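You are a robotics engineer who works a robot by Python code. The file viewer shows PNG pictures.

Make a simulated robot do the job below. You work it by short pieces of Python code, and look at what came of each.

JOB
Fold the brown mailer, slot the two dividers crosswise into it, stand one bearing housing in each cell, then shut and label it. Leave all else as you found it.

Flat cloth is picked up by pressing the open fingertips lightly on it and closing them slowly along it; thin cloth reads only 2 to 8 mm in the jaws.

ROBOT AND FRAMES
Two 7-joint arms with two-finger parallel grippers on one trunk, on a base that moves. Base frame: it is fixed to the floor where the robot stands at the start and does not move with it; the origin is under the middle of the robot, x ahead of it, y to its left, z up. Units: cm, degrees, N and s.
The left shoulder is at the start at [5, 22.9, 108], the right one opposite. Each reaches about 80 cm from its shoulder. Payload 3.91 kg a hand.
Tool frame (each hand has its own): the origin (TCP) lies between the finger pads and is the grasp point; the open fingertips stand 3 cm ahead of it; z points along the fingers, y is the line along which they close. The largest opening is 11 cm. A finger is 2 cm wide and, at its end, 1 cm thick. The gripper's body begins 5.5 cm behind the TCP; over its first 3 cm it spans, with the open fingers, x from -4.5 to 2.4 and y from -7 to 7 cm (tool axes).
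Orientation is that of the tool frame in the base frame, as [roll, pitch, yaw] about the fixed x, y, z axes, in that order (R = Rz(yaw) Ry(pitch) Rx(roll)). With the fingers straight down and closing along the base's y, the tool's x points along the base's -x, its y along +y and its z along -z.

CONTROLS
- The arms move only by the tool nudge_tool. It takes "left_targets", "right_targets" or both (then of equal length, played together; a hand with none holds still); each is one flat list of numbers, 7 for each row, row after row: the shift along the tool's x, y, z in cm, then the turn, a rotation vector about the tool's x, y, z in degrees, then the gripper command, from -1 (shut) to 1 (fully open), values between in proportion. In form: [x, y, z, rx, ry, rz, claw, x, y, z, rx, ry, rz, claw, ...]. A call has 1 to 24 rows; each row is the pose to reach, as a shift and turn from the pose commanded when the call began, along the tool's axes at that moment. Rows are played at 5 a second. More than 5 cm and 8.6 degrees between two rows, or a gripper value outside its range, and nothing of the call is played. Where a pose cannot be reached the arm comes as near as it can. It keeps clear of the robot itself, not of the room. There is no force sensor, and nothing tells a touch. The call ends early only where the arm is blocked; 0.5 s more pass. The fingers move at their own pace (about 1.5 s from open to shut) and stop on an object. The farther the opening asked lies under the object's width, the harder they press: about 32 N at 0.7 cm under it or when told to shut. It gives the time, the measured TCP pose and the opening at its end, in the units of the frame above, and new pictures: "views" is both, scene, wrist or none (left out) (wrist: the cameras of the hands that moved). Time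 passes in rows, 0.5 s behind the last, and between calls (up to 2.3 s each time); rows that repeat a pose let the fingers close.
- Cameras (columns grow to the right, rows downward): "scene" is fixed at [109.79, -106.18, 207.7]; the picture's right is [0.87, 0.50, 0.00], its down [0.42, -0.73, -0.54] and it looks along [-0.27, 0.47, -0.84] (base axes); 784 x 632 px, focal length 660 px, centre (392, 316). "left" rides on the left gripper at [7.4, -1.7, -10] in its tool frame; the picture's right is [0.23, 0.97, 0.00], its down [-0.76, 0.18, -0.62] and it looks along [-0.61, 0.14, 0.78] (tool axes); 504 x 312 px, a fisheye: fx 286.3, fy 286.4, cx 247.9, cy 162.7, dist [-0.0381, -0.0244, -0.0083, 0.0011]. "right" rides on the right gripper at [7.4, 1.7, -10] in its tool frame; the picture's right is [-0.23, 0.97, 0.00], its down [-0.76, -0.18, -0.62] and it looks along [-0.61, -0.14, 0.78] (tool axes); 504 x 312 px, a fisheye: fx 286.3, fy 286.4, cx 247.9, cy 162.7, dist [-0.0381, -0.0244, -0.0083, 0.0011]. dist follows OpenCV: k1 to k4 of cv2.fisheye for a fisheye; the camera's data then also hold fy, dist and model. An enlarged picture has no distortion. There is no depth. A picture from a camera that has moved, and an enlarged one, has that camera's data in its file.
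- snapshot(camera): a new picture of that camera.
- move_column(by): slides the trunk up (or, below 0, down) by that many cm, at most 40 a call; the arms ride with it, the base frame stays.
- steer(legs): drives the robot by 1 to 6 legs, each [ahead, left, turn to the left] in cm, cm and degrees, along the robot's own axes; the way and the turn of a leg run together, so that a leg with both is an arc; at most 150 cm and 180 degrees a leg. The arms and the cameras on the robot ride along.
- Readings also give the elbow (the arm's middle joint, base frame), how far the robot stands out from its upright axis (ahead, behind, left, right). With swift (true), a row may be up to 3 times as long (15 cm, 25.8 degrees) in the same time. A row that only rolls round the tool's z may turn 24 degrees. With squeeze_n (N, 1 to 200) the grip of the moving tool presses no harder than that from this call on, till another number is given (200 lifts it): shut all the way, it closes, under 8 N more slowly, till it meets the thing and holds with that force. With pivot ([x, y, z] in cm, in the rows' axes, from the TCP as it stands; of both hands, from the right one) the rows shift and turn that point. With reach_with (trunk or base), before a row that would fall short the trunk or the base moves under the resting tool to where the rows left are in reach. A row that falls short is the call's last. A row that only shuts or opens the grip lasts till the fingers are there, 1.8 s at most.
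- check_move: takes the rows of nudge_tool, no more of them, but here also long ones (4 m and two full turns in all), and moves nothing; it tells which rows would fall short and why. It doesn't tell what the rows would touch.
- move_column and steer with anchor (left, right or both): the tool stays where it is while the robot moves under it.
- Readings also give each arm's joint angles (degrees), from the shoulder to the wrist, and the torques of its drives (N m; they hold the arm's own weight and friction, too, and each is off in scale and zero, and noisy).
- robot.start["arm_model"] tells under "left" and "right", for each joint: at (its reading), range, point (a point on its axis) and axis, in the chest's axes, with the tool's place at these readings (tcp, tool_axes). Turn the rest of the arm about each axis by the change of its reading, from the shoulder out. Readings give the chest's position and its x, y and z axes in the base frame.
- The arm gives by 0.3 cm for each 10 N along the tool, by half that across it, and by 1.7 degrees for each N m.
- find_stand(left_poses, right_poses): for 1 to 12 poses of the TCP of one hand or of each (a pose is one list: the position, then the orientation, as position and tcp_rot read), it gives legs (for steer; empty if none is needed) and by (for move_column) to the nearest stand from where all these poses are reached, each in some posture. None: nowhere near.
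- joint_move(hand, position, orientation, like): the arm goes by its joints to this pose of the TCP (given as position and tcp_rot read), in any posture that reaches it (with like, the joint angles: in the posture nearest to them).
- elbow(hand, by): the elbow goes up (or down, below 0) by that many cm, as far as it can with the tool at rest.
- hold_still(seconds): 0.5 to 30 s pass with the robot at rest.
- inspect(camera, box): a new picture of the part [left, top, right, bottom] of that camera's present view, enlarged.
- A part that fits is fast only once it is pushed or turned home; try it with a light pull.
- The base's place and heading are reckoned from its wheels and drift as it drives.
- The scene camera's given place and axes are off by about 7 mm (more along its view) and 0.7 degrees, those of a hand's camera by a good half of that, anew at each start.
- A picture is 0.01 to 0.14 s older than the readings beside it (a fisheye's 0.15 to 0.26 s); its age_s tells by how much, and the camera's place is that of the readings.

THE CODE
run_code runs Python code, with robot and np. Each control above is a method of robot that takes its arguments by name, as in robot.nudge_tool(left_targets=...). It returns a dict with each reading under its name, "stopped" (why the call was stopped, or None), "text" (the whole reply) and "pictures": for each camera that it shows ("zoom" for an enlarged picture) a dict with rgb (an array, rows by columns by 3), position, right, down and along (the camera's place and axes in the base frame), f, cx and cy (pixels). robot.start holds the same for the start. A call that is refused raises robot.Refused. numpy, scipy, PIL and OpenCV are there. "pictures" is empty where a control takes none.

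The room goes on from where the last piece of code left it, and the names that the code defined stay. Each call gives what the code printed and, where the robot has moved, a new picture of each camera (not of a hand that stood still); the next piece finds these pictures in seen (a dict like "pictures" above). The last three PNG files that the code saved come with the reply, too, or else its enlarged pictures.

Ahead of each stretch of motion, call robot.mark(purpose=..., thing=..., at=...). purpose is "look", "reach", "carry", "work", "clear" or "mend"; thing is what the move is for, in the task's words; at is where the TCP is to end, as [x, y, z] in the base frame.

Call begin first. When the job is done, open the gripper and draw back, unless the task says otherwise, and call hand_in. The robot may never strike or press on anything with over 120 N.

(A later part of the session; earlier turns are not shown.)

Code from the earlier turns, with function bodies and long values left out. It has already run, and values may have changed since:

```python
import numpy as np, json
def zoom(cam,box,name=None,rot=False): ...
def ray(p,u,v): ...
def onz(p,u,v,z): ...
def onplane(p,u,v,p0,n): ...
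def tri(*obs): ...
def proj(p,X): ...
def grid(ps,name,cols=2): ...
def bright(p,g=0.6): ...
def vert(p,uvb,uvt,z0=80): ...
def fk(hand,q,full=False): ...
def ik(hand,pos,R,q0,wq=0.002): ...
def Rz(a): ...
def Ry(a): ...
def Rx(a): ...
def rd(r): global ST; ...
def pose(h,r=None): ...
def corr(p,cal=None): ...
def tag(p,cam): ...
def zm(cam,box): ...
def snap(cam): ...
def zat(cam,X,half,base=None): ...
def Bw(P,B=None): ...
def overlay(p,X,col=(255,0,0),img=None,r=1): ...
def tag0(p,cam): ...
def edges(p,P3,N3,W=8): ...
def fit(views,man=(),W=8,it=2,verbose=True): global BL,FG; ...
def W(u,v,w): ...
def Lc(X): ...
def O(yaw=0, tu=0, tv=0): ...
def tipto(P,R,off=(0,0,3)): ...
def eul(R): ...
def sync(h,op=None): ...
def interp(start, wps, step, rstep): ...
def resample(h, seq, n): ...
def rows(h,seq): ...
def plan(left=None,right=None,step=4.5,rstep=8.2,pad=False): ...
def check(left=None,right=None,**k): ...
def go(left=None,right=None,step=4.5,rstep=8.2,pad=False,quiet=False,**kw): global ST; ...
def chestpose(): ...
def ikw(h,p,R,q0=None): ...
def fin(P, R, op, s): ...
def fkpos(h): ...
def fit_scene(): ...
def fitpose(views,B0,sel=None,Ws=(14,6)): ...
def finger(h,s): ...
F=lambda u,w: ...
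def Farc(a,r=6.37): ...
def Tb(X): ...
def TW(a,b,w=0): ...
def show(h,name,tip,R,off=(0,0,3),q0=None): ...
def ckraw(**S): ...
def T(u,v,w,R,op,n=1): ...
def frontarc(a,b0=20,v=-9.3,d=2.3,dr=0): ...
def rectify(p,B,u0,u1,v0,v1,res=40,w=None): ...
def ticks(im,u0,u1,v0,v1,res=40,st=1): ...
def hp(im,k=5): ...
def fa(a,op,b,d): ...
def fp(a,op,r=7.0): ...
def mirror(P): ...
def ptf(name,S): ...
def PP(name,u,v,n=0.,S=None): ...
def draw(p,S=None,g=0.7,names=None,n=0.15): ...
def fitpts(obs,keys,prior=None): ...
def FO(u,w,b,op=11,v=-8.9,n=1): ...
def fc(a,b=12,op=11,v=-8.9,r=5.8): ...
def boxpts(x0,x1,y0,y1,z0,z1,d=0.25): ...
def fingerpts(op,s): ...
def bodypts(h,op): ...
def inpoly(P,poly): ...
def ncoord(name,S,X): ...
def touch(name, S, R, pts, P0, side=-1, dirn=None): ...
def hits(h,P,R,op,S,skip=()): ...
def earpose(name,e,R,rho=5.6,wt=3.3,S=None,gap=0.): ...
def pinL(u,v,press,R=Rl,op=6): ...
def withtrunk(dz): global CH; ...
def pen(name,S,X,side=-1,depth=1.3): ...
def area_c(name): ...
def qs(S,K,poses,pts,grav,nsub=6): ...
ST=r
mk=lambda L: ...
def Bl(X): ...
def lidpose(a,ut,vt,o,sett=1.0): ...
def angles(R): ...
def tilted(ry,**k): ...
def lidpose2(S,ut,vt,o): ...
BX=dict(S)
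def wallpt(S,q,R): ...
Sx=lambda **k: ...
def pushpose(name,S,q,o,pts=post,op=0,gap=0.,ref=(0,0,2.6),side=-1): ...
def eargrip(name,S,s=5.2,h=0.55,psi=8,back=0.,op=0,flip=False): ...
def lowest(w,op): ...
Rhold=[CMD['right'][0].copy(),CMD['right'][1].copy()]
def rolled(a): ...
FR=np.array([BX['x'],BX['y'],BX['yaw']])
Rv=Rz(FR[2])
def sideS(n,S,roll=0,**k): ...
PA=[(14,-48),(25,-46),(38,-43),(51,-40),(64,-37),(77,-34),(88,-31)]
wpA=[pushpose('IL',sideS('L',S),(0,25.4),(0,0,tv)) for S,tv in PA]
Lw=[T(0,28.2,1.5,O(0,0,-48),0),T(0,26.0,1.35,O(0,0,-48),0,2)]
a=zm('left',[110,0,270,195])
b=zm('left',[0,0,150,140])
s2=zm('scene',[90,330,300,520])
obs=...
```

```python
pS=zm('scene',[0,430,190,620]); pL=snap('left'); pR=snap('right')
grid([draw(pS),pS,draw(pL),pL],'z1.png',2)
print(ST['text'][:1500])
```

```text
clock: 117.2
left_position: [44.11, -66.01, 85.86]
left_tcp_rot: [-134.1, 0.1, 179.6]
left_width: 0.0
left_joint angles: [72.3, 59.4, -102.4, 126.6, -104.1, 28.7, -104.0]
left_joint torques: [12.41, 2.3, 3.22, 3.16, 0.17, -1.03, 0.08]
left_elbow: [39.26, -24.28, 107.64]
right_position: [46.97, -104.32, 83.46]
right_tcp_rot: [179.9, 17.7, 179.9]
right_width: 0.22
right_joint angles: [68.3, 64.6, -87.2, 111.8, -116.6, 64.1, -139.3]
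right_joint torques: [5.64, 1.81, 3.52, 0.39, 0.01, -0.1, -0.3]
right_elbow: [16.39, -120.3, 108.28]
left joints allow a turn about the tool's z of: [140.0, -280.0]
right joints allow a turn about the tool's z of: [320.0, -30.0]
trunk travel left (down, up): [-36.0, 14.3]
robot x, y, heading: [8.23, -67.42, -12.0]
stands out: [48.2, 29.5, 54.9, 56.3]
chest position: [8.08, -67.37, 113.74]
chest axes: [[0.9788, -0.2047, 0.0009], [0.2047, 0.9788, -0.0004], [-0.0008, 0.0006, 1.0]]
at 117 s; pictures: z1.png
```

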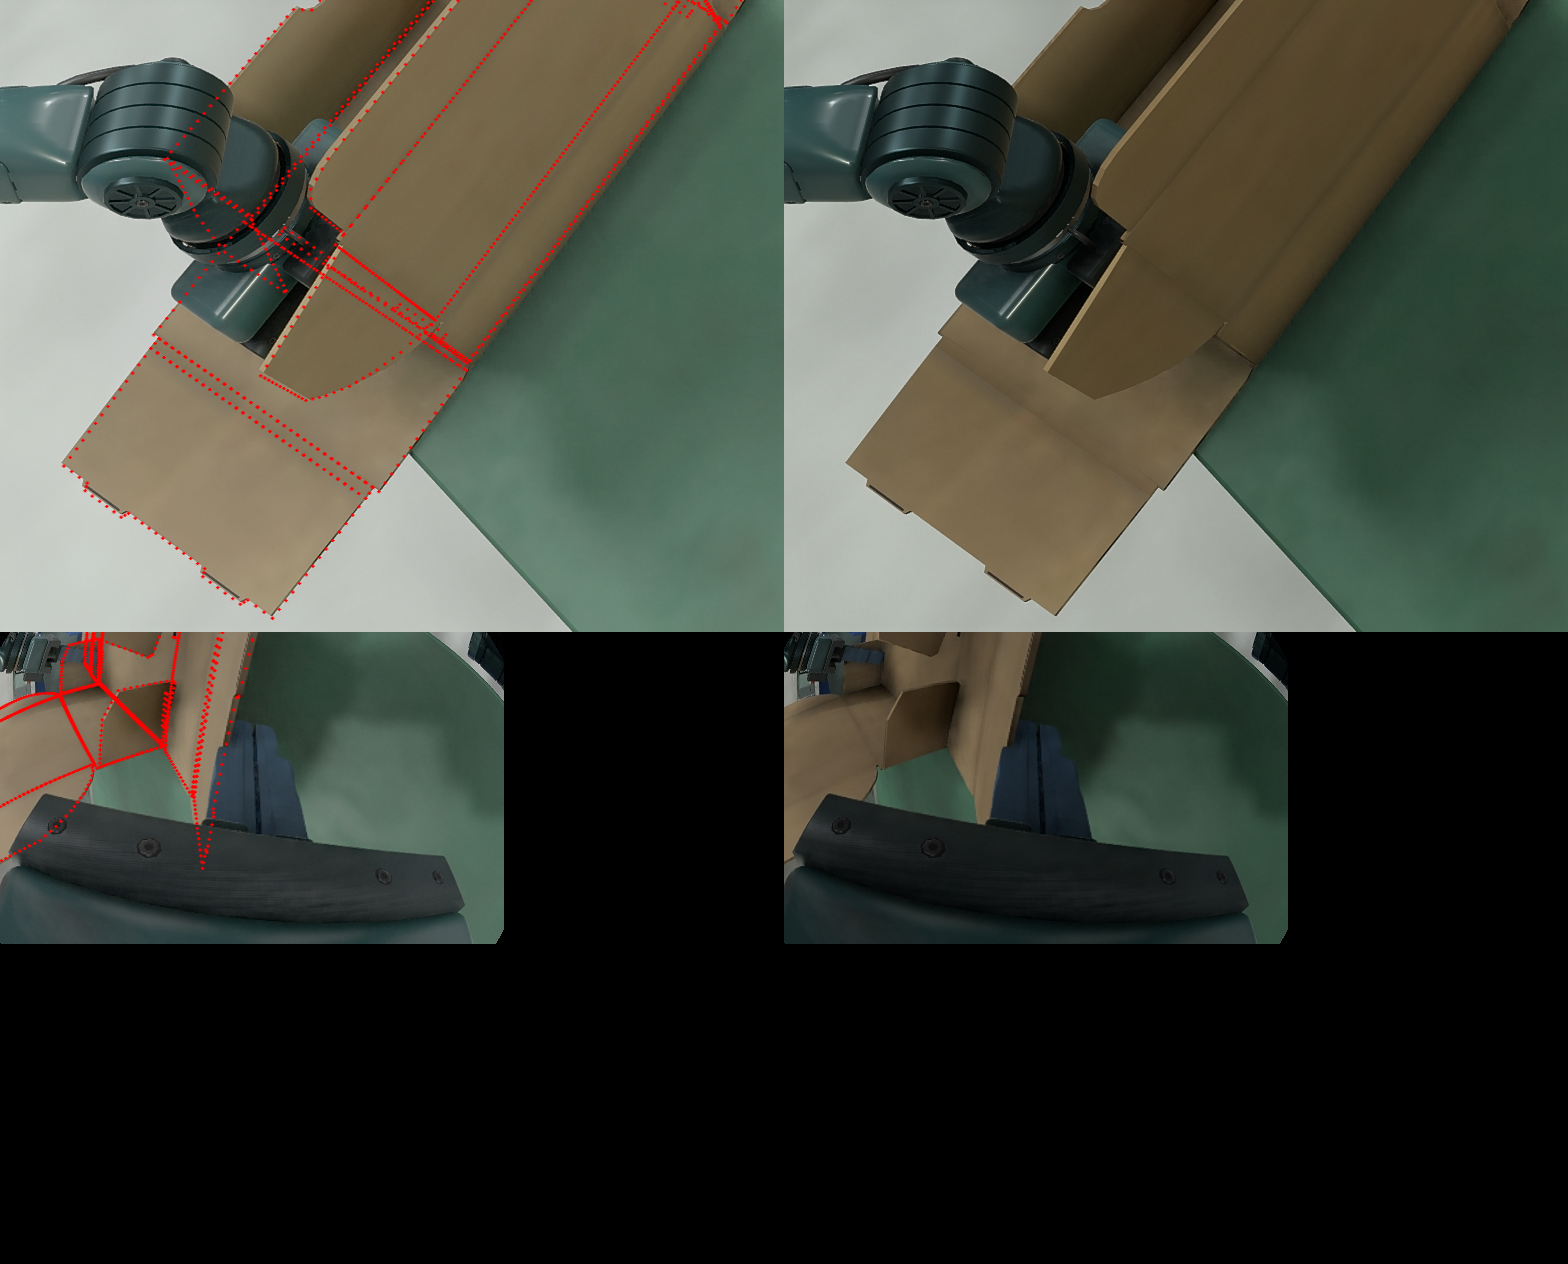

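```python
pS2=zm('scene',[90,330,300,520]); pS0=snap('scene'); pLz=zm('left',[40,0,300,200])
grid([draw(pS2),pS0,pLz,draw(pLz)],'z1.png',2)
```

```text
at 117 s; pictures: z1.png
```

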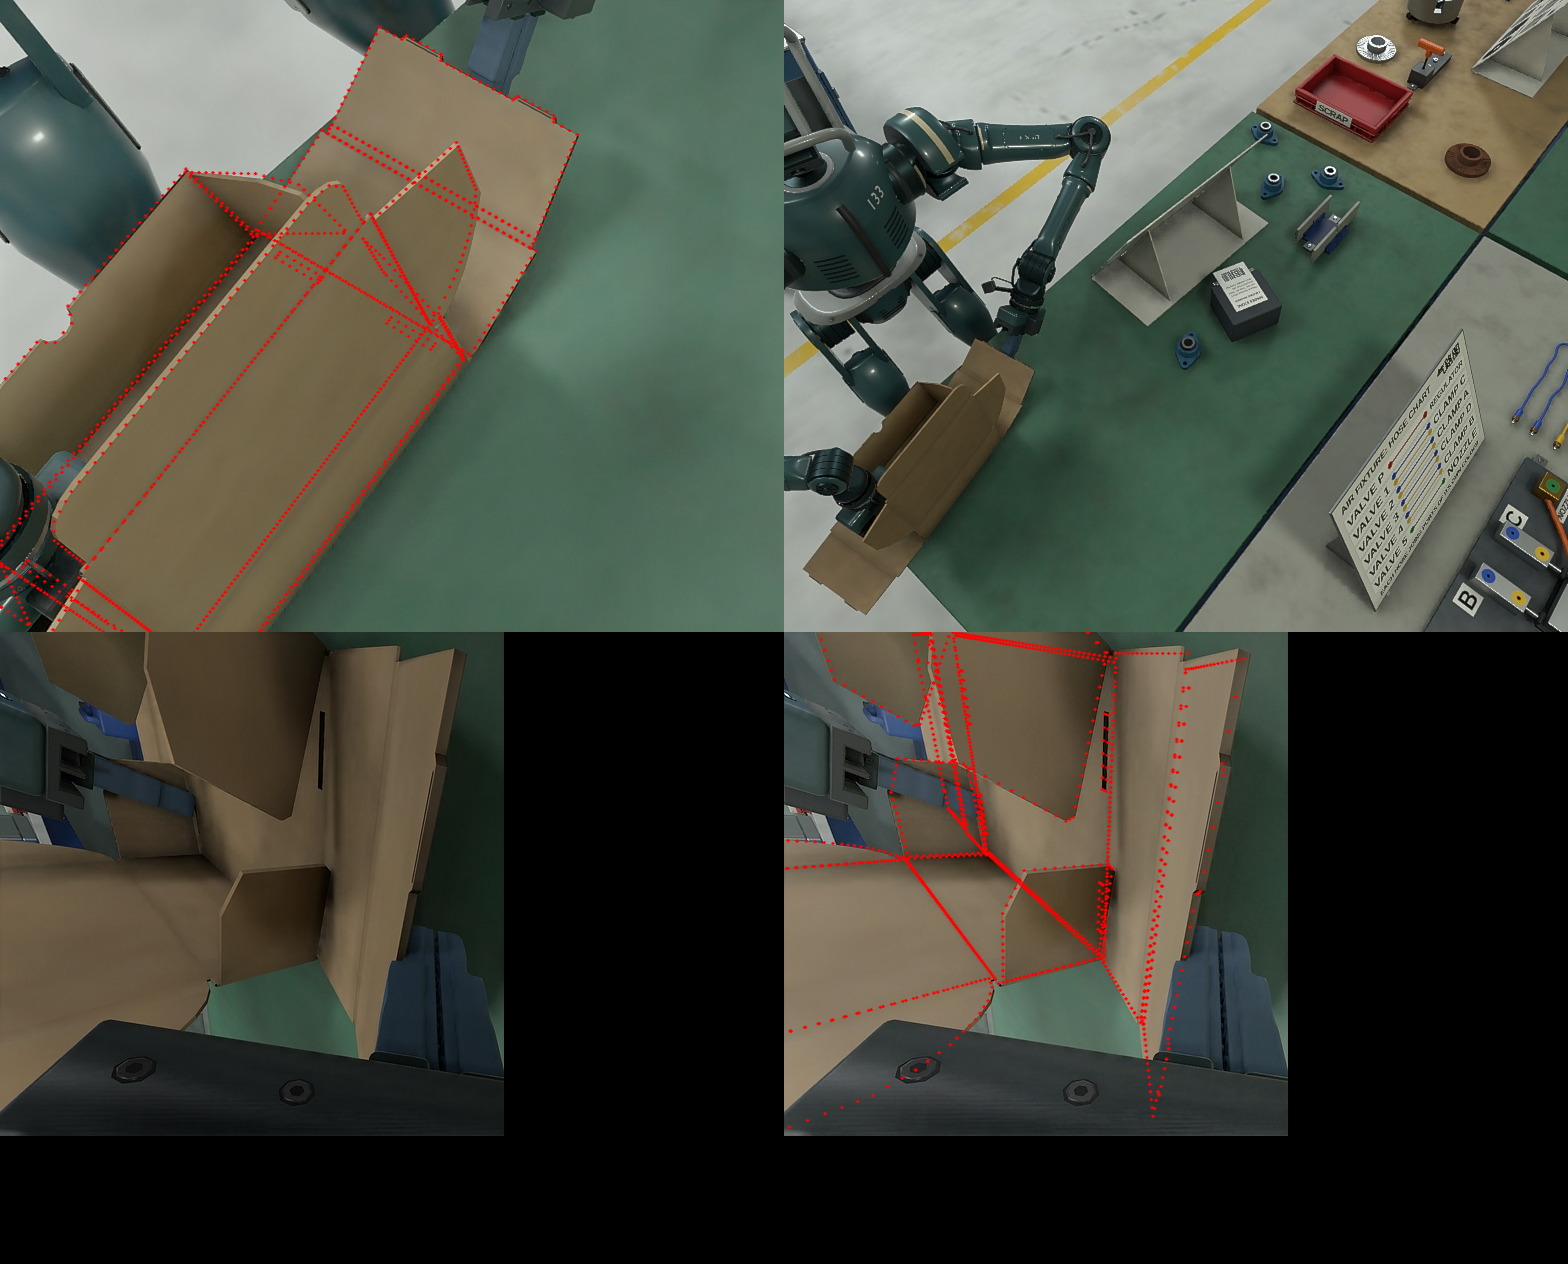

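```python
FR[:]=[43.97,-92.85,0.0]
Rv=O(0,0,0)@O(0,0,0).T if False else Rv
print(Rv)
from scipy.spatial.transform import Rotation as _R
Rv=_R.from_euler('z',FR[2],degrees=True).as_matrix()
print(O(0,0,-46))
P,R=pose('left')[:2]
print('tip',Lc(P+R@np.array([0,0,3])))
for S_,r_,tv in [(12.3,19.3,-46),(22,27,-46),(32,35,-46),(47,42,-44),(62,48,-41),(77,52,-37),(89,55,-33)]:
    S=sideS('L',S_,r_)
    for q in (25.0,25.4):
        out=pushpose('IL',S,(0,q),(0,0,tv))
        Pp,Rp=out[0],out[1]
        print(S_,r_,q,np.round(Lc(Pp+Rp@np.array([0,0,3])),2), 'pt',np.round(Lc(PP('IL',0,q,-0.15,S)),2), 'edge',np.round(Lc(PP('IL',0,26.95,-0.15,S)),2), hits('left',Pp,Rp,0,S))
```

```text
[[ 1.    0.01  0.  ]
 [-0.01  1.   -0.  ]
 [-0.    0.    1.  ]]
[[-1.    0.    0.  ]
 [ 0.    0.69 -0.72]
 [ 0.   -0.72 -0.69]]
tip [ 0.13 24.69  3.77]
12.3 19.3 25.0 [-0.01 24.73  3.19] pt [-0.01 24.03  5.01] edge [-0.01 25.67  6.06] {}
12.3 19.3 25.4 [-0.01 24.78  3.86] pt [-0.01 24.37  5.23] edge [-0.01 25.67  6.06] {}
22 27 25.0 [-0.01 23.09  6.57] pt [-0.01 22.58  7.52] edge [-0.01 23.84  9.01] {}
22 27 25.4 [-0.01 23.34  6.88] pt [-0.01 22.84  7.82] edge [-0.01 23.84  9.01] {}
32 35 25.0 [-0.01 21.24  8.94] pt [-0.01 20.53  9.63] edge [-0.01 21.26 11.43] {}
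32 35 25.4 [-0.01 21.39  9.32] pt [-0.01 20.68 10.  ] edge [-0.01 21.26 11.43] {}
47 42 25.0 [-0.01 17.92 11.33] pt [-0.01 17.2  11.62] edge [-0.01 17.2  13.57] {}
47 42 25.4 [-0.01 17.92 11.73] pt [-0.01 17.2  12.02] edge [-0.01 17.2  13.57] {}
62 48 25.0 [-0.01 14.09 12.45] pt [-0.01 13.58 12.46] edge [-0.01 12.88 14.28] {}
62 48 25.4 [-0.01 13.94 12.83] pt [-0.01 13.44 12.83] edge [-0.01 12.88 14.28] {}
77 52 25.0 [-0.01 10.34 12.34] pt [-0.01 10.1  12.27] edge [-0.01  8.85 13.76] {}
77 52 25.4 [-0.01 10.08 12.65] pt [-0.01  9.85 12.57] edge [-0.01  8.85 13.76] {}
89 55 25.0 [-0.01  7.54 11.44] pt [-0.01  7.51 11.42] edge [-0.01  5.91 12.54] {}
89 55 25.4 [-0.01  7.21 11.67] pt [-0.01  7.18 11.65] edge [-0.01  5.91 12.54] {}
at 117 s; pictures: none, as the robot has not moved
```

```python
def wl(S_,r_,tv,q=25.0,op=0):
    S=sideS('L',S_,r_); o=pushpose('IL',S,(0,q),(0,0,tv)); return (o[0],o[1],op)
wp=[wl(22,27,-46,25.1),wl(32,35,-46,25.0)]
robot.mark(purpose='work',thing='left side wall of the mailer',at=[float(x) for x in wp[-1][0]])
r=go(left=wp)
pS2=zm('scene',[90,330,300,520]); pLz=zm('left',[40,0,300,200])
S=sideS('L',32,35)
grid([draw(pS2,S),pS2,draw(pLz,S),pLz],'z1.png',2)
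```

```text
left t 118.1 tip [-0.25 21.01  9.18] err [-0.25 -0.24  0.25] rot err [ 0.4 -0.1  0.1] w 0.0 q [  77.   54.  -96.  130. -106.   37.  -91.] tq [13.21, 0.8, 3.91, 2.69, -0.01, -1.67, 0.08]
at 118 s; pictures: scene, left, z1.png
```

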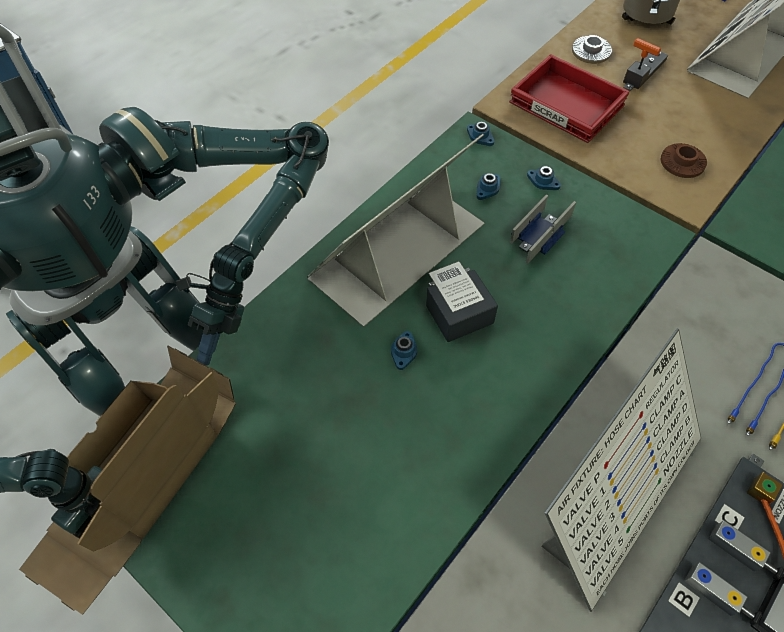

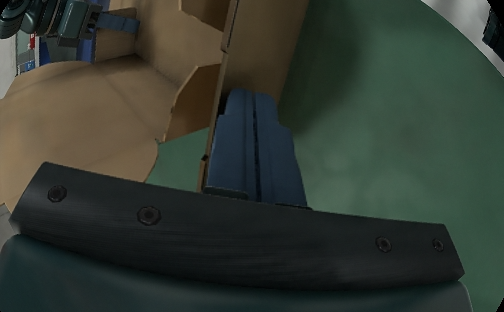

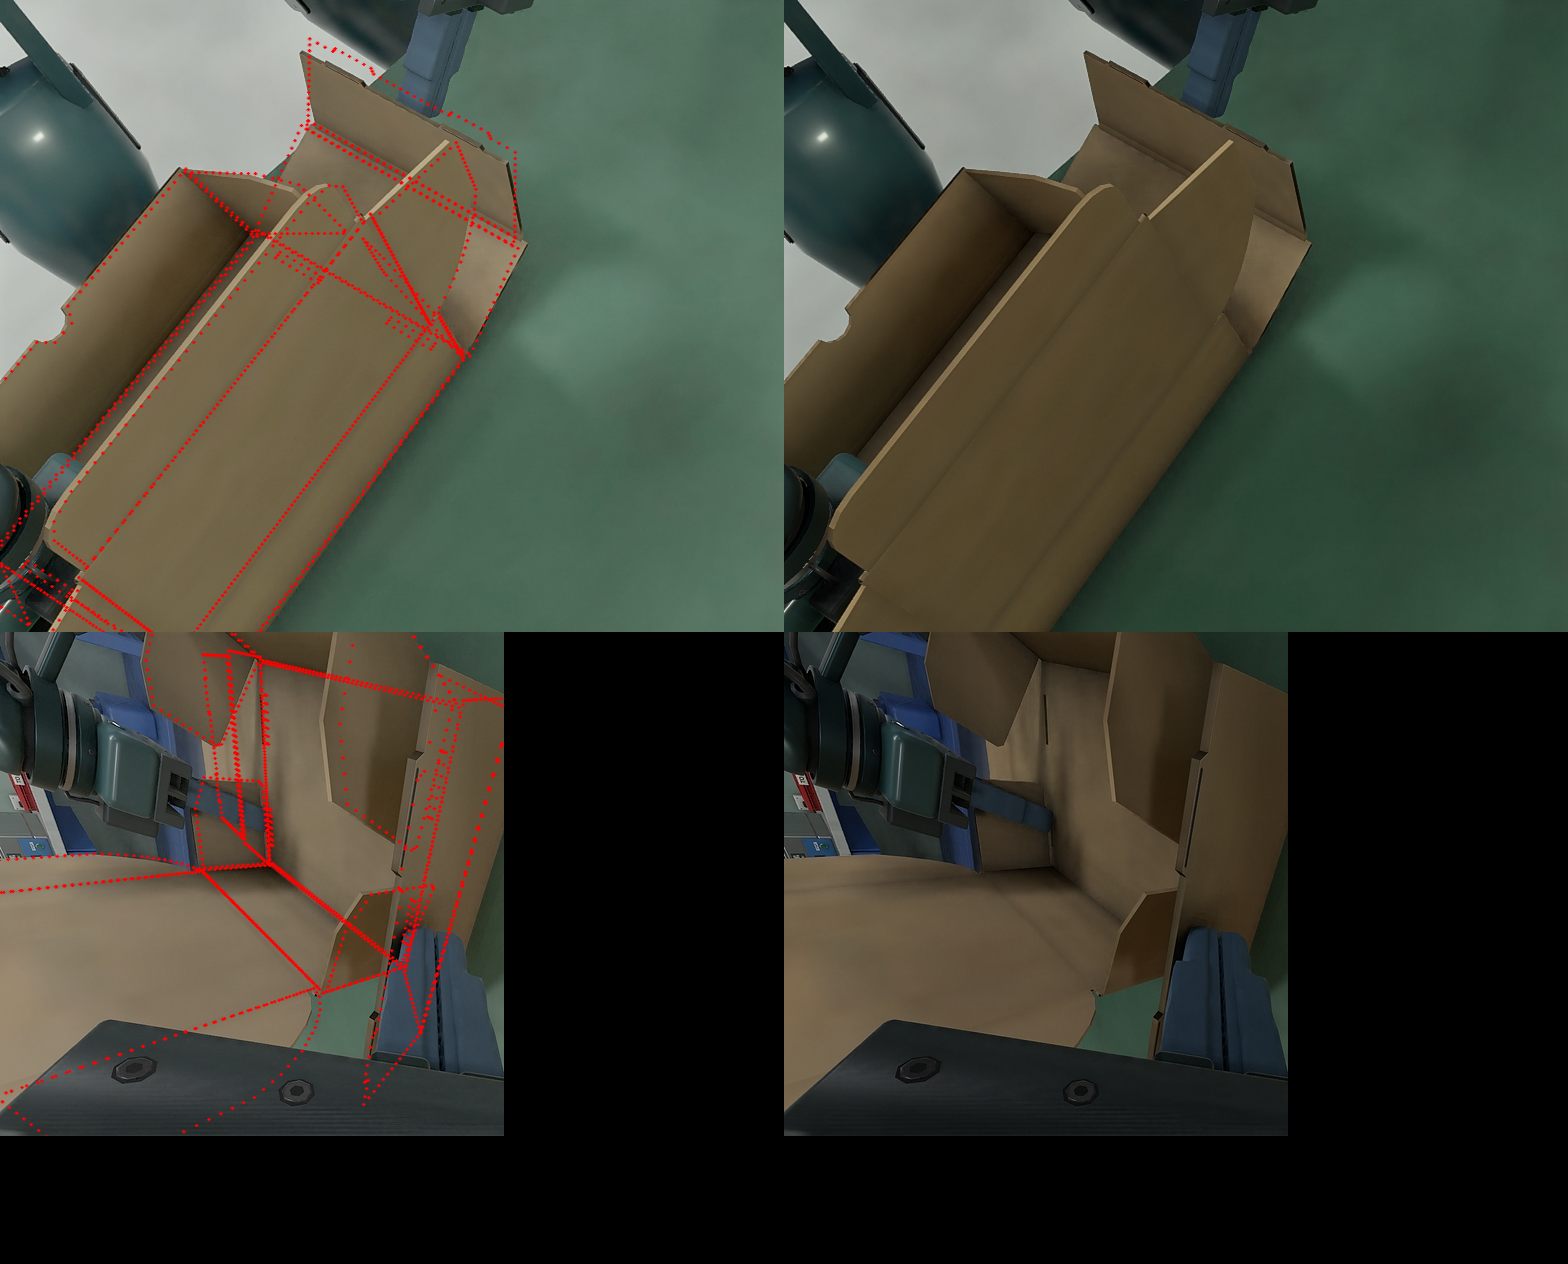

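```python
BX0=dict(BX)
obs=[(pS2,'IL',(-7.8,26.95,0),(301,51)),(pS2,'IL',(7.8,26.95,0),(508,163)),(pS2,'SL',(8.5,19.25,0),(527,242)),(pS2,'SL',(-8.5,19.25,0.15),(311,124)),
(pS2,'F',(-15.57,11.58,0),(179,168)),(pS2,'SL',(8.5,11.9,0),(468,351)),(pS2,'WL',(29.2,17.12,0),(447,141)),
(pLz,'eBL',(13.85,19.55,0),(359,260)),(pLz,'eBL',(15.05,17.05,0),(338,290)),(pLz,'eBL',(15.4,11.58,0),(320,361)),
(pLz,'eFL',(-13.85,19.55,0),(330,169)),(pLz,'eFL',(-15.05,17.05,0),(322,88)),(pLz,'eBR',(15.4,-11.58,0),(198,238)),(pLz,'base',(-8.33,-11.75,0.15),(258,29)),(pLz,'base',(8.18,-11.6,0.15),(268,233)),
(pLz,'IL',(-3.05,27.3,0),(412,128))]
BX.update(SL=28,TL=20,IL=20)
out=fitpts(obs,['x','y','yaw','rx','z','F','B','SL','TL','IL','eBL','eFL'],prior={'z':(0.1,0.1)} if False else None)
print(out)
print({k:round(float(v),2) for k,v in BX.items()})
```

```text
{'x': np.float64(43.56), 'y': np.float64(-92.92), 'yaw': np.float64(2.21), 'rx': np.float64(1.89), 'z': np.float64(0.51), 'F': np.float64(72.6), 'B': np.float64(85.59), 'SL': np.float64(9.08), 'TL': np.float64(64.42), 'IL': np.float64(5.84), 'eBL': np.float64(72.92), 'eFL': np.float64(79.14)} res cm [-0.69  0.26 -0.52 -0.18 -0.25 -0.35 -0.53 -0.01 -0.49  0.04 -0.54 -0.59  0.14 -0.31  0.23 -0.34 -0.07  0.26  0.08 -0.29  0.11  0.01 -0.13  0.14  0.44  0.31
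 -0.27 -0.26  0.19 -0.15  0.31  2.69]
None
{'base': 0.0, 'F': 72.6, 'B': 85.59, 'lid': -1.88, 'tuck': 0.0, 'eFL': 79.14, 'eBL': 72.92, 'SL': 9.08, 'TL': 64.42, 'IL': 5.84, 'WL': 0.11, 'slotLa': 0.0, 'slotLb': 0.0, 'eFR': 73.3, 'eBR': 90.0, 'SR': -2.59, 'TR': 0.0, 'IR': 0.0, 'WR': 1.05, 'slotRa': 0.0, 'slotRb': 0.0, 'x': 43.56, 'y': -92.92, 'yaw': 2.21, 'z': 0.51, 'rx': 1.89, 'ry': 0.0}
at 118 s; pictures: none, as the robot has not moved
```

```python
BX.update(SL=25,TL=25,IL=25)
out=fitpts(obs[:-1],['x','y','yaw','rx','z','F','B','SL','TL','IL','eBL','eFL'])
for v in (2.85,3.05,5.8,6.0):
    for s in (-1,1):
        print(s*v, proj(pLz,PP('IL',s*v,27.3 if v in(3.05,5.8) else 26.95,0,Sx())))
grid([draw(pS2),pS2,draw(pLz),pLz],'z1.png',2)
```

```text
{'x': np.float64(44.03), 'y': np.float64(-92.92), 'yaw': np.float64(0.52), 'rx': np.float64(1.65), 'z': np.float64(0.5), 'F': np.float64(66.41), 'B': np.float64(88.24), 'SL': np.float64(18.91), 'TL': np.float64(46.67), 'IL': np.float64(12.25), 'eBL': np.float64(78.44), 'eFL': np.float64(75.76)} res cm [ 0.02  0.01 -0.    0.01  0.03  0.11 -0.07 -0.01 -0.04 -0.06  0.02  0.04  0.02 -0.14  0.1  -0.25 -0.16  0.36 -0.01 -0.01 -0.01  0.01  0.01  0.01  0.21 -0.04
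 -0.14  0.02  0.03 -0.09]
-2.85 [[396.12 269.17]]
2.85 [[374.69 393.85]]
-3.05 [[390.58 265.13]]
3.05 [[368.75 400.63]]
-5.8 [[405.51 172.43]]
5.8 [[361.95 442.87]]
-6.0 [[414.02 165.04]]
6.0 [[366.42 441.95]]
at 118 s; pictures: z1.png
```

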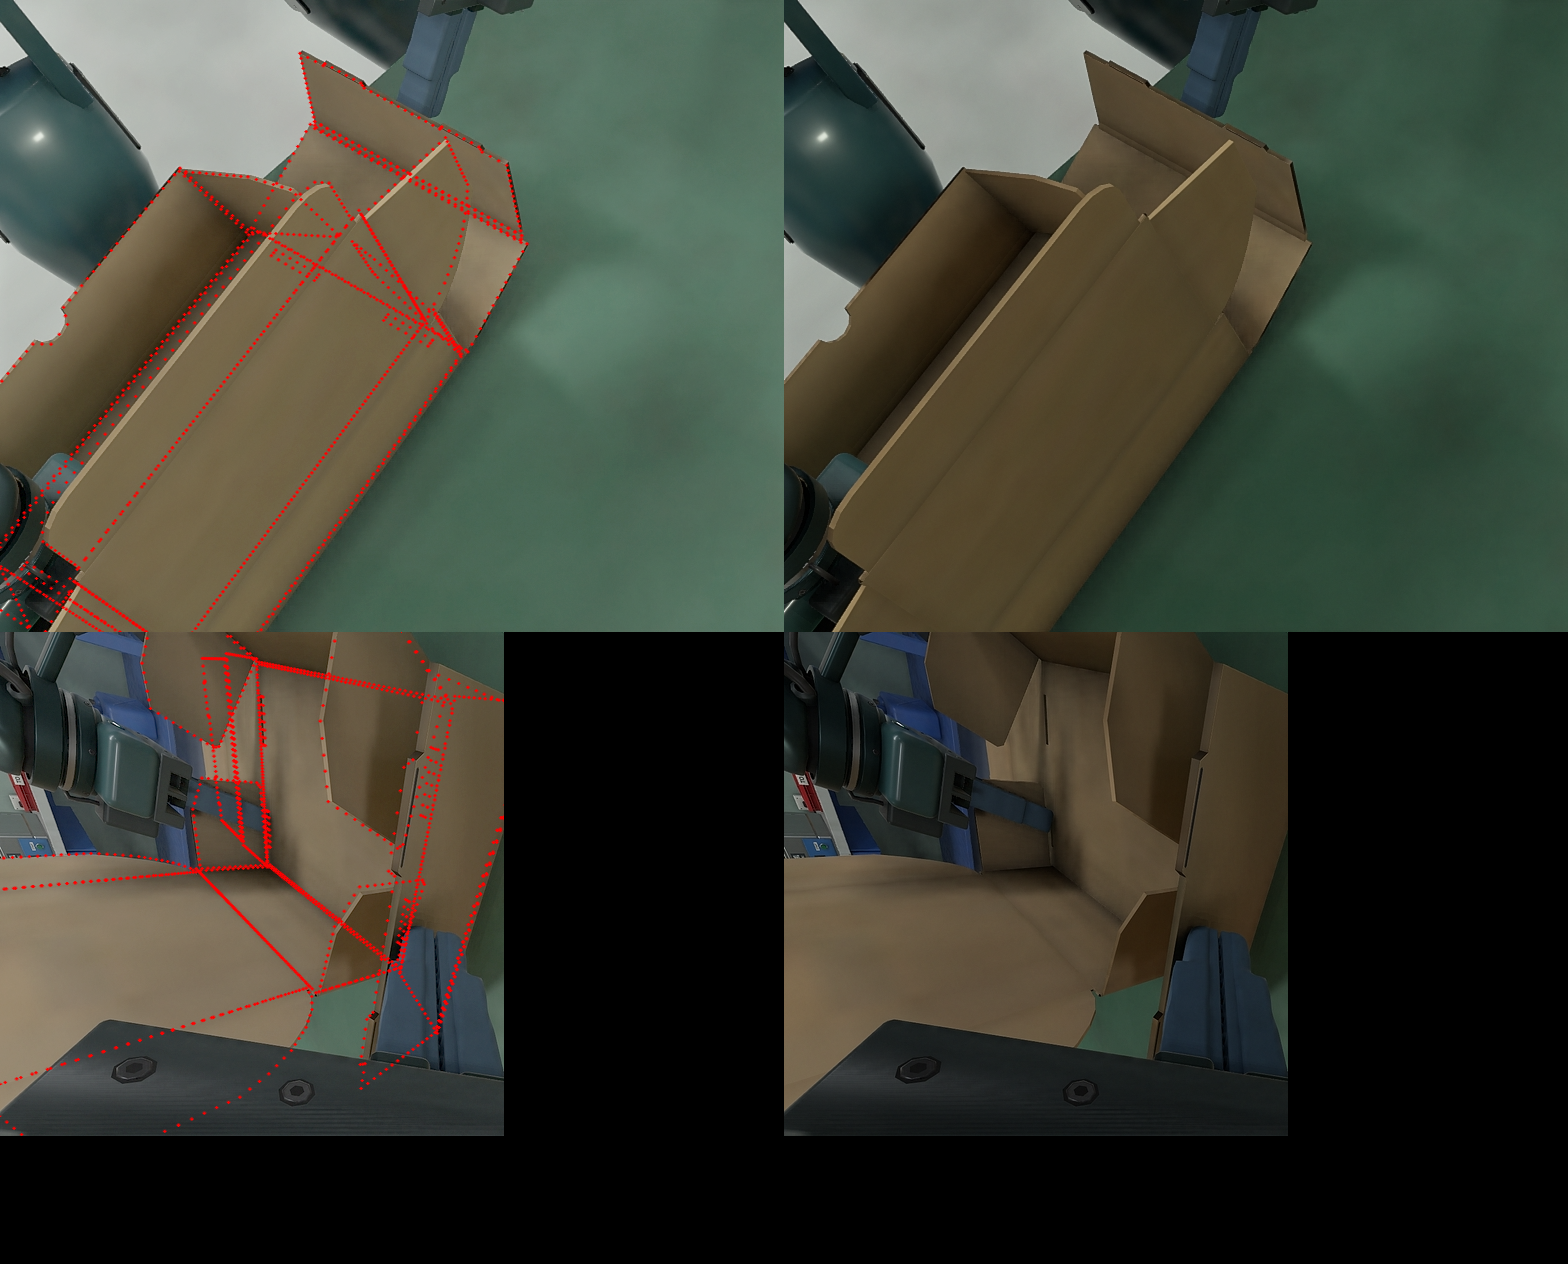

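```python
print({k:round(float(v),2) for k,v in BX.items()})
def vw(name,v,n,S,u=0): return Lc(PP(name,u,v,n,S))
P,R=pose('left')[:2]
cu=Lc(P+R@np.array([0,-1,3])); S=Sx()
h0=vw('IL',19.88,-0.15,S); h1=vw('IL',26.88,-0.15,S); dd=(h1-h0)/7
print('upper corner',cu,'r',(cu-h0)@dd,'off',np.cross(dd,cu-h0)[0], 'corner',vw('SL',19.25,-0.15,S))
fp=fingerpts(0,-1); 
print(np.unique(np.round(fp[np.abs(fp[:,0])<0.3][:,1:],2),axis=0)[:80].tolist())
def cfg(sd,S_,T_,I_,**k):
    d={'S'+sd:S_,'T'+sd:T_,'I'+sd:I_}; d.update(k); return Sx(**d)
def jawpose(sd,S,tv,r,op=None,gap=0.0,corner='in',u=0,yaw=0,tu=0):
    sg=1 if sd=='L' else -1
    R=O(yaw,tu,tv); y=R[:,1]
    out=Rv@np.array([0,sg,0.]); so=1 if (y@out>0 or abs(y@out)<1e-6) else -1     # finger on outer wall side
    Pu=PP('I'+sd,u,sg*(19.88+r),-0.15,S)
    pts=np.array([PP('S'+sd,u,sg*v,-0.15,S) for v in np.arange(12,19.26,0.25)]+[PP('T'+sd,u,sg*v,-0.15,S) for v in (19.25,19.88)]+[PP('I'+sd,u,sg*19.88,-0.15,S)])
    zz=(pts-Pu)@R[:,2]; yy=(pts-Pu)@(so*y)
    m=zz<=0.01
    need=yy[m].max() if m.any() else yy[-4:].max()
    if op is None: op=need+gap
    off=np.array([0,-so*(op/2+(1 if corner=='out' else 0)),3])
    Pp=Pu-R@off
    return Pp,R,float(op),dict(need=round(float(need),2),depth=round(float(-zz[-4]),2))
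seq=[(18.9,47,12,-46,6.3,0,'out'),(18,54,16,-54,6.3,2.0,'out'),(17.5,60,22,-61,6.3,4.0,'out'),(17,66,28,-66,6.3,5.8,'out'),(17,72,36,-68,5.3,6.4,'in')]
for S_,T_,I_,tv,r_,op,c in seq:
    S=cfg('L',S_,T_,I_); Pp,Rp,op,inf=jawpose('L',S,tv,r_,op,corner=c)
    lo=Lc(Pp+Rp@np.array([0,op/2,3])); lo2=Lc(Pp+Rp@np.array([0,op/2+1,3])); bd=Lc(Pp+Rp@np.array([0,7,-5.5]))
    print(S_,T_+I_,tv,op,inf,'low pad tip',np.round(lo[1:],2),'bottom',round(lo2[2],2),'body',np.round(bd[1:],2),'corner',np.round(vw('SL',19.25,-0.15,S)[1:],2),'tip',np.round(vw('IL',27.3,0.15,S)[1:],2),hits('left',Pp,Rp,op,S))
    show(*(['left',Pp,Rp])) if False else print('   ',ikw('left',Pp,Rp))
```

```text
{'base': 0.0, 'F': 66.41, 'B': 88.24, 'lid': -1.88, 'tuck': 0.0, 'eFL': 75.76, 'eBL': 78.44, 'SL': 18.91, 'TL': 46.67, 'IL': 12.25, 'WL': 0.11, 'slotLa': 0.0, 'slotLb': 0.0, 'eFR': 73.3, 'eBR': 90.0, 'SR': -2.59, 'TR': 0.0, 'IR': 0.0, 'WR': 1.05, 'slotRa': 0.0, 'slotRb': 0.0, 'x': 44.03, 'y': -92.92, 'yaw': 0.52, 'z': 0.5, 'rx': 1.65, 'ry': 0.0}
upper corner [-0.25 20.31  9.9 ] r 5.897329792727288 off -0.1309099990797753 corner [-0.11 18.76  3.43]
[[-1.45, -5.5], [-1.45, -5.17], [-1.45, -4.83], [-1.45, -4.5], [-1.45, -4.17], [-1.45, -3.83], [-1.45, -3.5], [-1.45, -3.17], [-1.45, -2.83], [-1.45, -2.5], [-1.45, -2.17], [-1.45, -1.83], [-1.45, -1.5], [-1.45, -1.17], [-1.45, -0.83], [-1.45, -0.5], [-1.45, -0.17], [-1.45, 0.17], [-1.45, 0.5], [-1.09, -5.5], [-1.09, 0.5], [-1.0, 0.5], [-1.0, 0.75], [-1.0, 1.0], [-1.0, 1.25], [-1.0, 1.5], [-1.0, 1.75], [-1.0, 2.0], [-1.0, 2.25], [-1.0, 2.5], [-1.0, 2.75], [-1.0, 3.0], [-0.75, 0.5], [-0.75, 3.0], [-0.72, -5.5], [-0.72, 0.5], [-0.5, 0.5], [-0.5, 3.0], [-0.36, -5.5], [-0.36, 0.5], [-0.25, 0.5], [-0.25, 3.0], [-0.0, -5.5], [-0.0, -5.17], [-0.0, -4.83], [-0.0, -4.5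], [-0.0, -4.17], [-0.0, -3.83], [-0.0, -3.5], [-0.0, -3.17], [-0.0, -2.83], [-0.0, -2.5], [-0.0, -2.17], [-0.0, -1.83], [-0.0, -1.5], [-0.0, -1.17], [-0.0, -0.83], [-0.0, -0.5], [-0.0, -0.17], [-0.0, 0.17], [-0.0, 0.5], [-0.0, 0.75], [-0.0, 1.0], [-0.0, 1.25], [-0.0, 1.5], [-0.0, 1.75], [-0.0, 2.0], [-0.0, 2.25], [-0.0, 2.5], [-0.0, 2.75], [-0.0, 3.0]]
18.9 59 -46 0.0 {'need': 3.93, 'depth': -5.85} low pad tip [20.94  9.6 ] bottom 8.88 body [31.91 10.47] corner [18.76  3.43] tip [20.15 11.47] {}
    (array([  77.57,   54.24,  -96.14,  130.12, -105.09,   36.47,  -91.38]), np.float64(6.665471649842895e-05), array([-2.48, 66.4 , 29.37]))
18 70 -54 2.0 {'need': 5.51, 'depth': -4.4} low pad tip [20.88  7.93] bottom 7.13 body [31.28  8.08] corner [18.8   3.32] tip [18.82 11.48] {}
    (array([  72.56,   56.17,  -97.33,  128.57, -105.6 ,   25.57,  -97.14]), np.float64(0.00043521392117302295), array([-3.58, 67.3 , 27.91]))
17.5 82 -61 4.0 {'need': 6.58, 'depth': -2.5} low pad tip [20.24  5.85] bottom 4.98 body [30.1  5.6] corner [18.82  3.26] tip [17.31 11.27] {}
    (array([  68.9 ,   55.59,  -99.83,  125.48, -103.08,   14.99, -104.55]), np.float64(0.0014717545840454652), array([-3.83, 67.16, 26.61]))
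17 94 -66 5.8 {'need': 6.99, 'depth': -0.62} low pad tip [19.33  3.62] bottom 2.71 body [28.76  3.34] corner [18.84  3.19] tip [15.86 10.75] {}
    (array([  62.66,   53.78,  -98.02,  121.76,  -93.03,    9.2 , -119.1 ]), np.float64(0.005392767169378707), array([-4.13, 66.58, 24.43]))
17 108 -68 6.4 {'need': 5.9, 'depth': 0.96} low pad tip [18.14  2.37] bottom 1.45 body [27.44  2.04] corner [18.84  3.19] tip [14.24  9.83] {}
    (array([  56.03,   51.45,  -92.79,  119.08,  -89.49,    9.4 , -125.84]), np.float64(0.006548083079576462), array([-4.59, 65.83, 22.07]))
at 118 s; pictures: none, as the robot has not moved
```

```python
seq=[(18.9,50,14,-50,5.95,1.1,'out'),(18.5,54,17,-54,5.95,2.2,'out'),(18.2,57,20,-58,5.95,3.3,'out'),(18,60,23,-62,5.95,4.4,'out'),(17.5,63,26,-66,5.95,5.5,'out'),(17.5,66,28,-69,4.95,6.7,'in')]
wp=[]
for S_,T_,I_,tv,r_,op,c in seq:
    S=cfg('L',S_,T_,I_); Pp,Rp,op,inf=jawpose('L',S,tv,r_,op,corner=c)
    lo=Lc(Pp+Rp@np.array([0,op/2,3])); bd=Lc(Pp+Rp@np.array([0,7,-5.5]))
    print(S_,T_+I_,tv,op,inf,'low pad tip',np.round(lo[1:],2),'body',np.round(bd[1:],2),hits('left',Pp,Rp,op,S))
    wp.append((Pp+np.array([0.1,0.1,-0.1]),Rp,op))
print(ckraw(left=wp))
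robot.mark(purpose='work',thing='left side wall of the mailer',at=[float(x) for x in wp[-1][0]])
r=go(left=wp)
pS2=zm('scene',[90,330,300,520]); pLz=snap('left')
grid([draw(pS2,S),pS2,draw(pLz,S),pLz],'z1.png',2)
```

```text
18.9 64 -50 1.1 {'need': 4.53, 'depth': -4.94} low pad tip [20.98  8.46] body [31.64  8.98] {}
18.5 71 -54 2.2 {'need': 5.33, 'depth': -4.06} low pad tip [20.81  7.49] body [31.16  7.71] {}
18.2 77 -58 3.3 {'need': 5.91, 'depth': -3.14} low pad tip [20.6   6.37] body [30.65  6.34] {}
18 83 -62 4.4 {'need': 6.34, 'depth': -2.13} low pad tip [20.24  5.15] body [30.   4.9] {}
17.5 89 -66 5.5 {'need': 6.59, 'depth': -1.1} low pad tip [19.79  3.78] body [29.28  3.36] {}
17.5 94 -69 6.7 {'need': 5.02, 'depth': -0.24} low pad tip [19.42  2.38] body [28.66  2.02] {}
every row is in reach
None
left t 119.9 tip [-0.21 18.38  5.41] err [-0.22  0.06 -0.  ] rot err [-0.2  0.1  0. ] w 6.7 q [  56.   54.  -95.  120.  -67.    8. -149.] tq [11.46, 2.77, 2.24, 4.16, 0.03, -0.1, 0.11]
at 120 s; pictures: scene, left, z1.png
```

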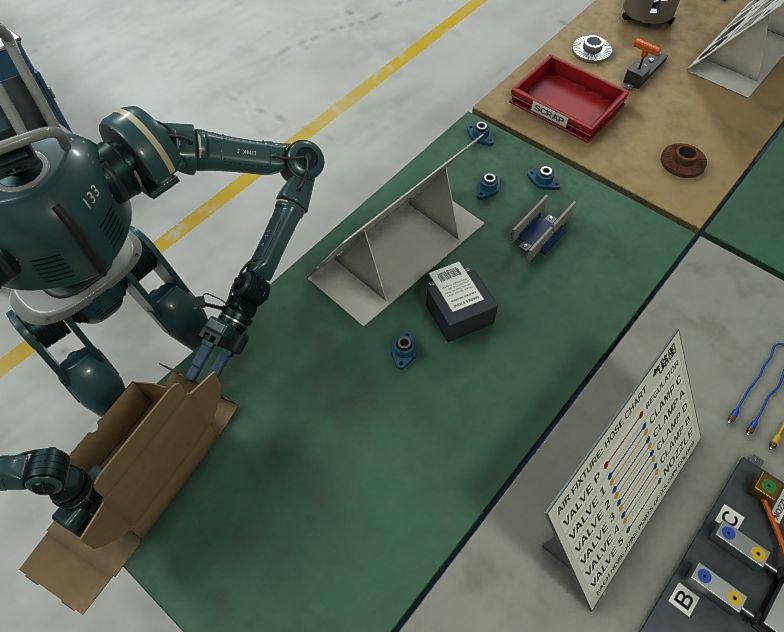

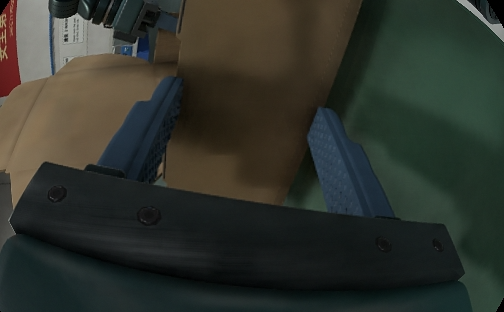

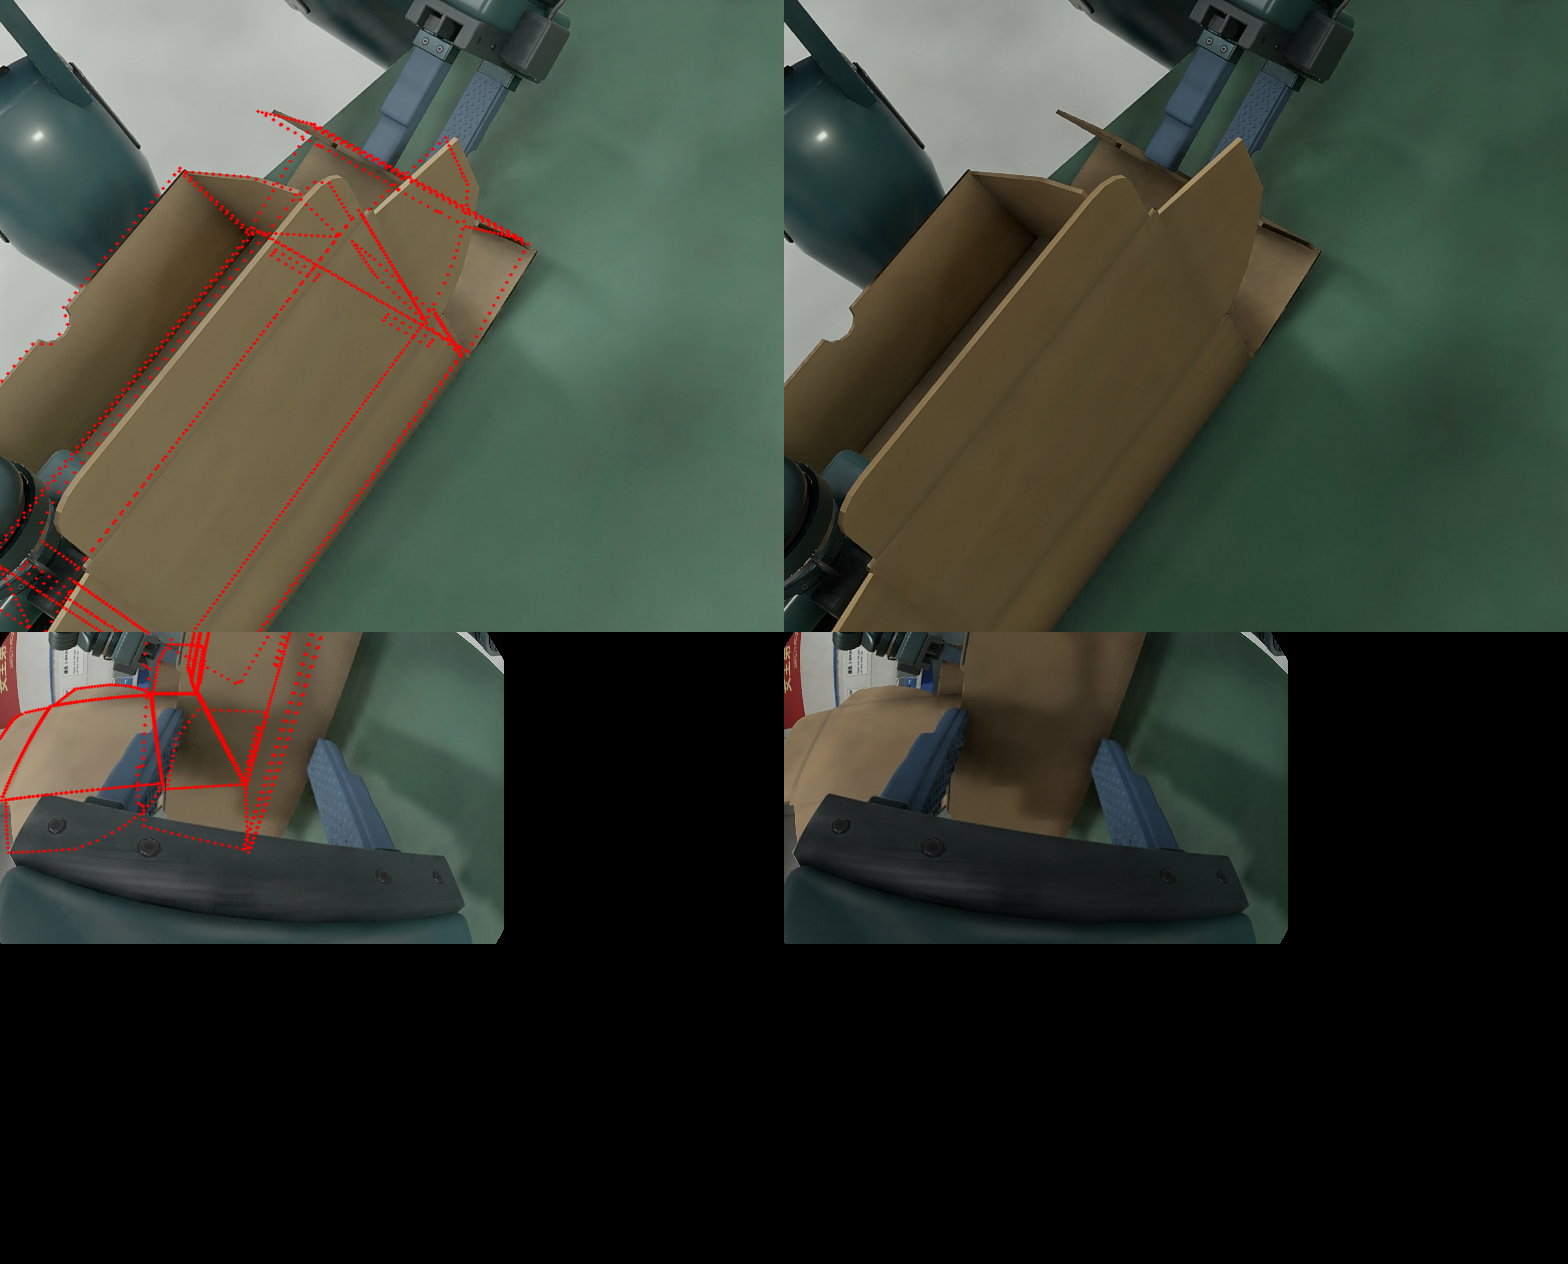

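```python
pS3=zm('scene',[150,345,250,430]); pLz=zm('left',[140,0,400,220])
obs=[(pS2,'IL',(-7.8,26.95,0),(273,111)),(pS2,'SL',(8.5,19.25,0),(536,253)),(pS2,'SL',(-8.5,19.25,0.15),(315,140)),
(pS2,'F',(-15.57,11.58,0),(185,171)),(pS2,'SL',(8.5,11.9,0),(469,357)),(pS2,'WL',(29.2,17.12,0),(456,139))]
BX.update(SL=10,TL=66,IL=30,x=43.97,y=-92.85,yaw=0,rx=0.3,z=0.1)
fitpts(obs,['yaw','rx','F','B','SL','TL','IL'])
grid([draw(pS3),pS3,draw(pLz),pLz],'z1.png',2)
```

```text
{'yaw': np.float64(1.37), 'rx': np.float64(0.55), 'F': np.float64(70.83), 'B': np.float64(87.35), 'SL': np.float64(5.24), 'TL': np.float64(95.4), 'IL': np.float64(5.84)} res cm [ 0.08  0.05  0.06 -0.19  0.39 -0.37 -0.02  0.05  0.03 -0.38  0.09 -0.16]
at 120 s; pictures: z1.png
```

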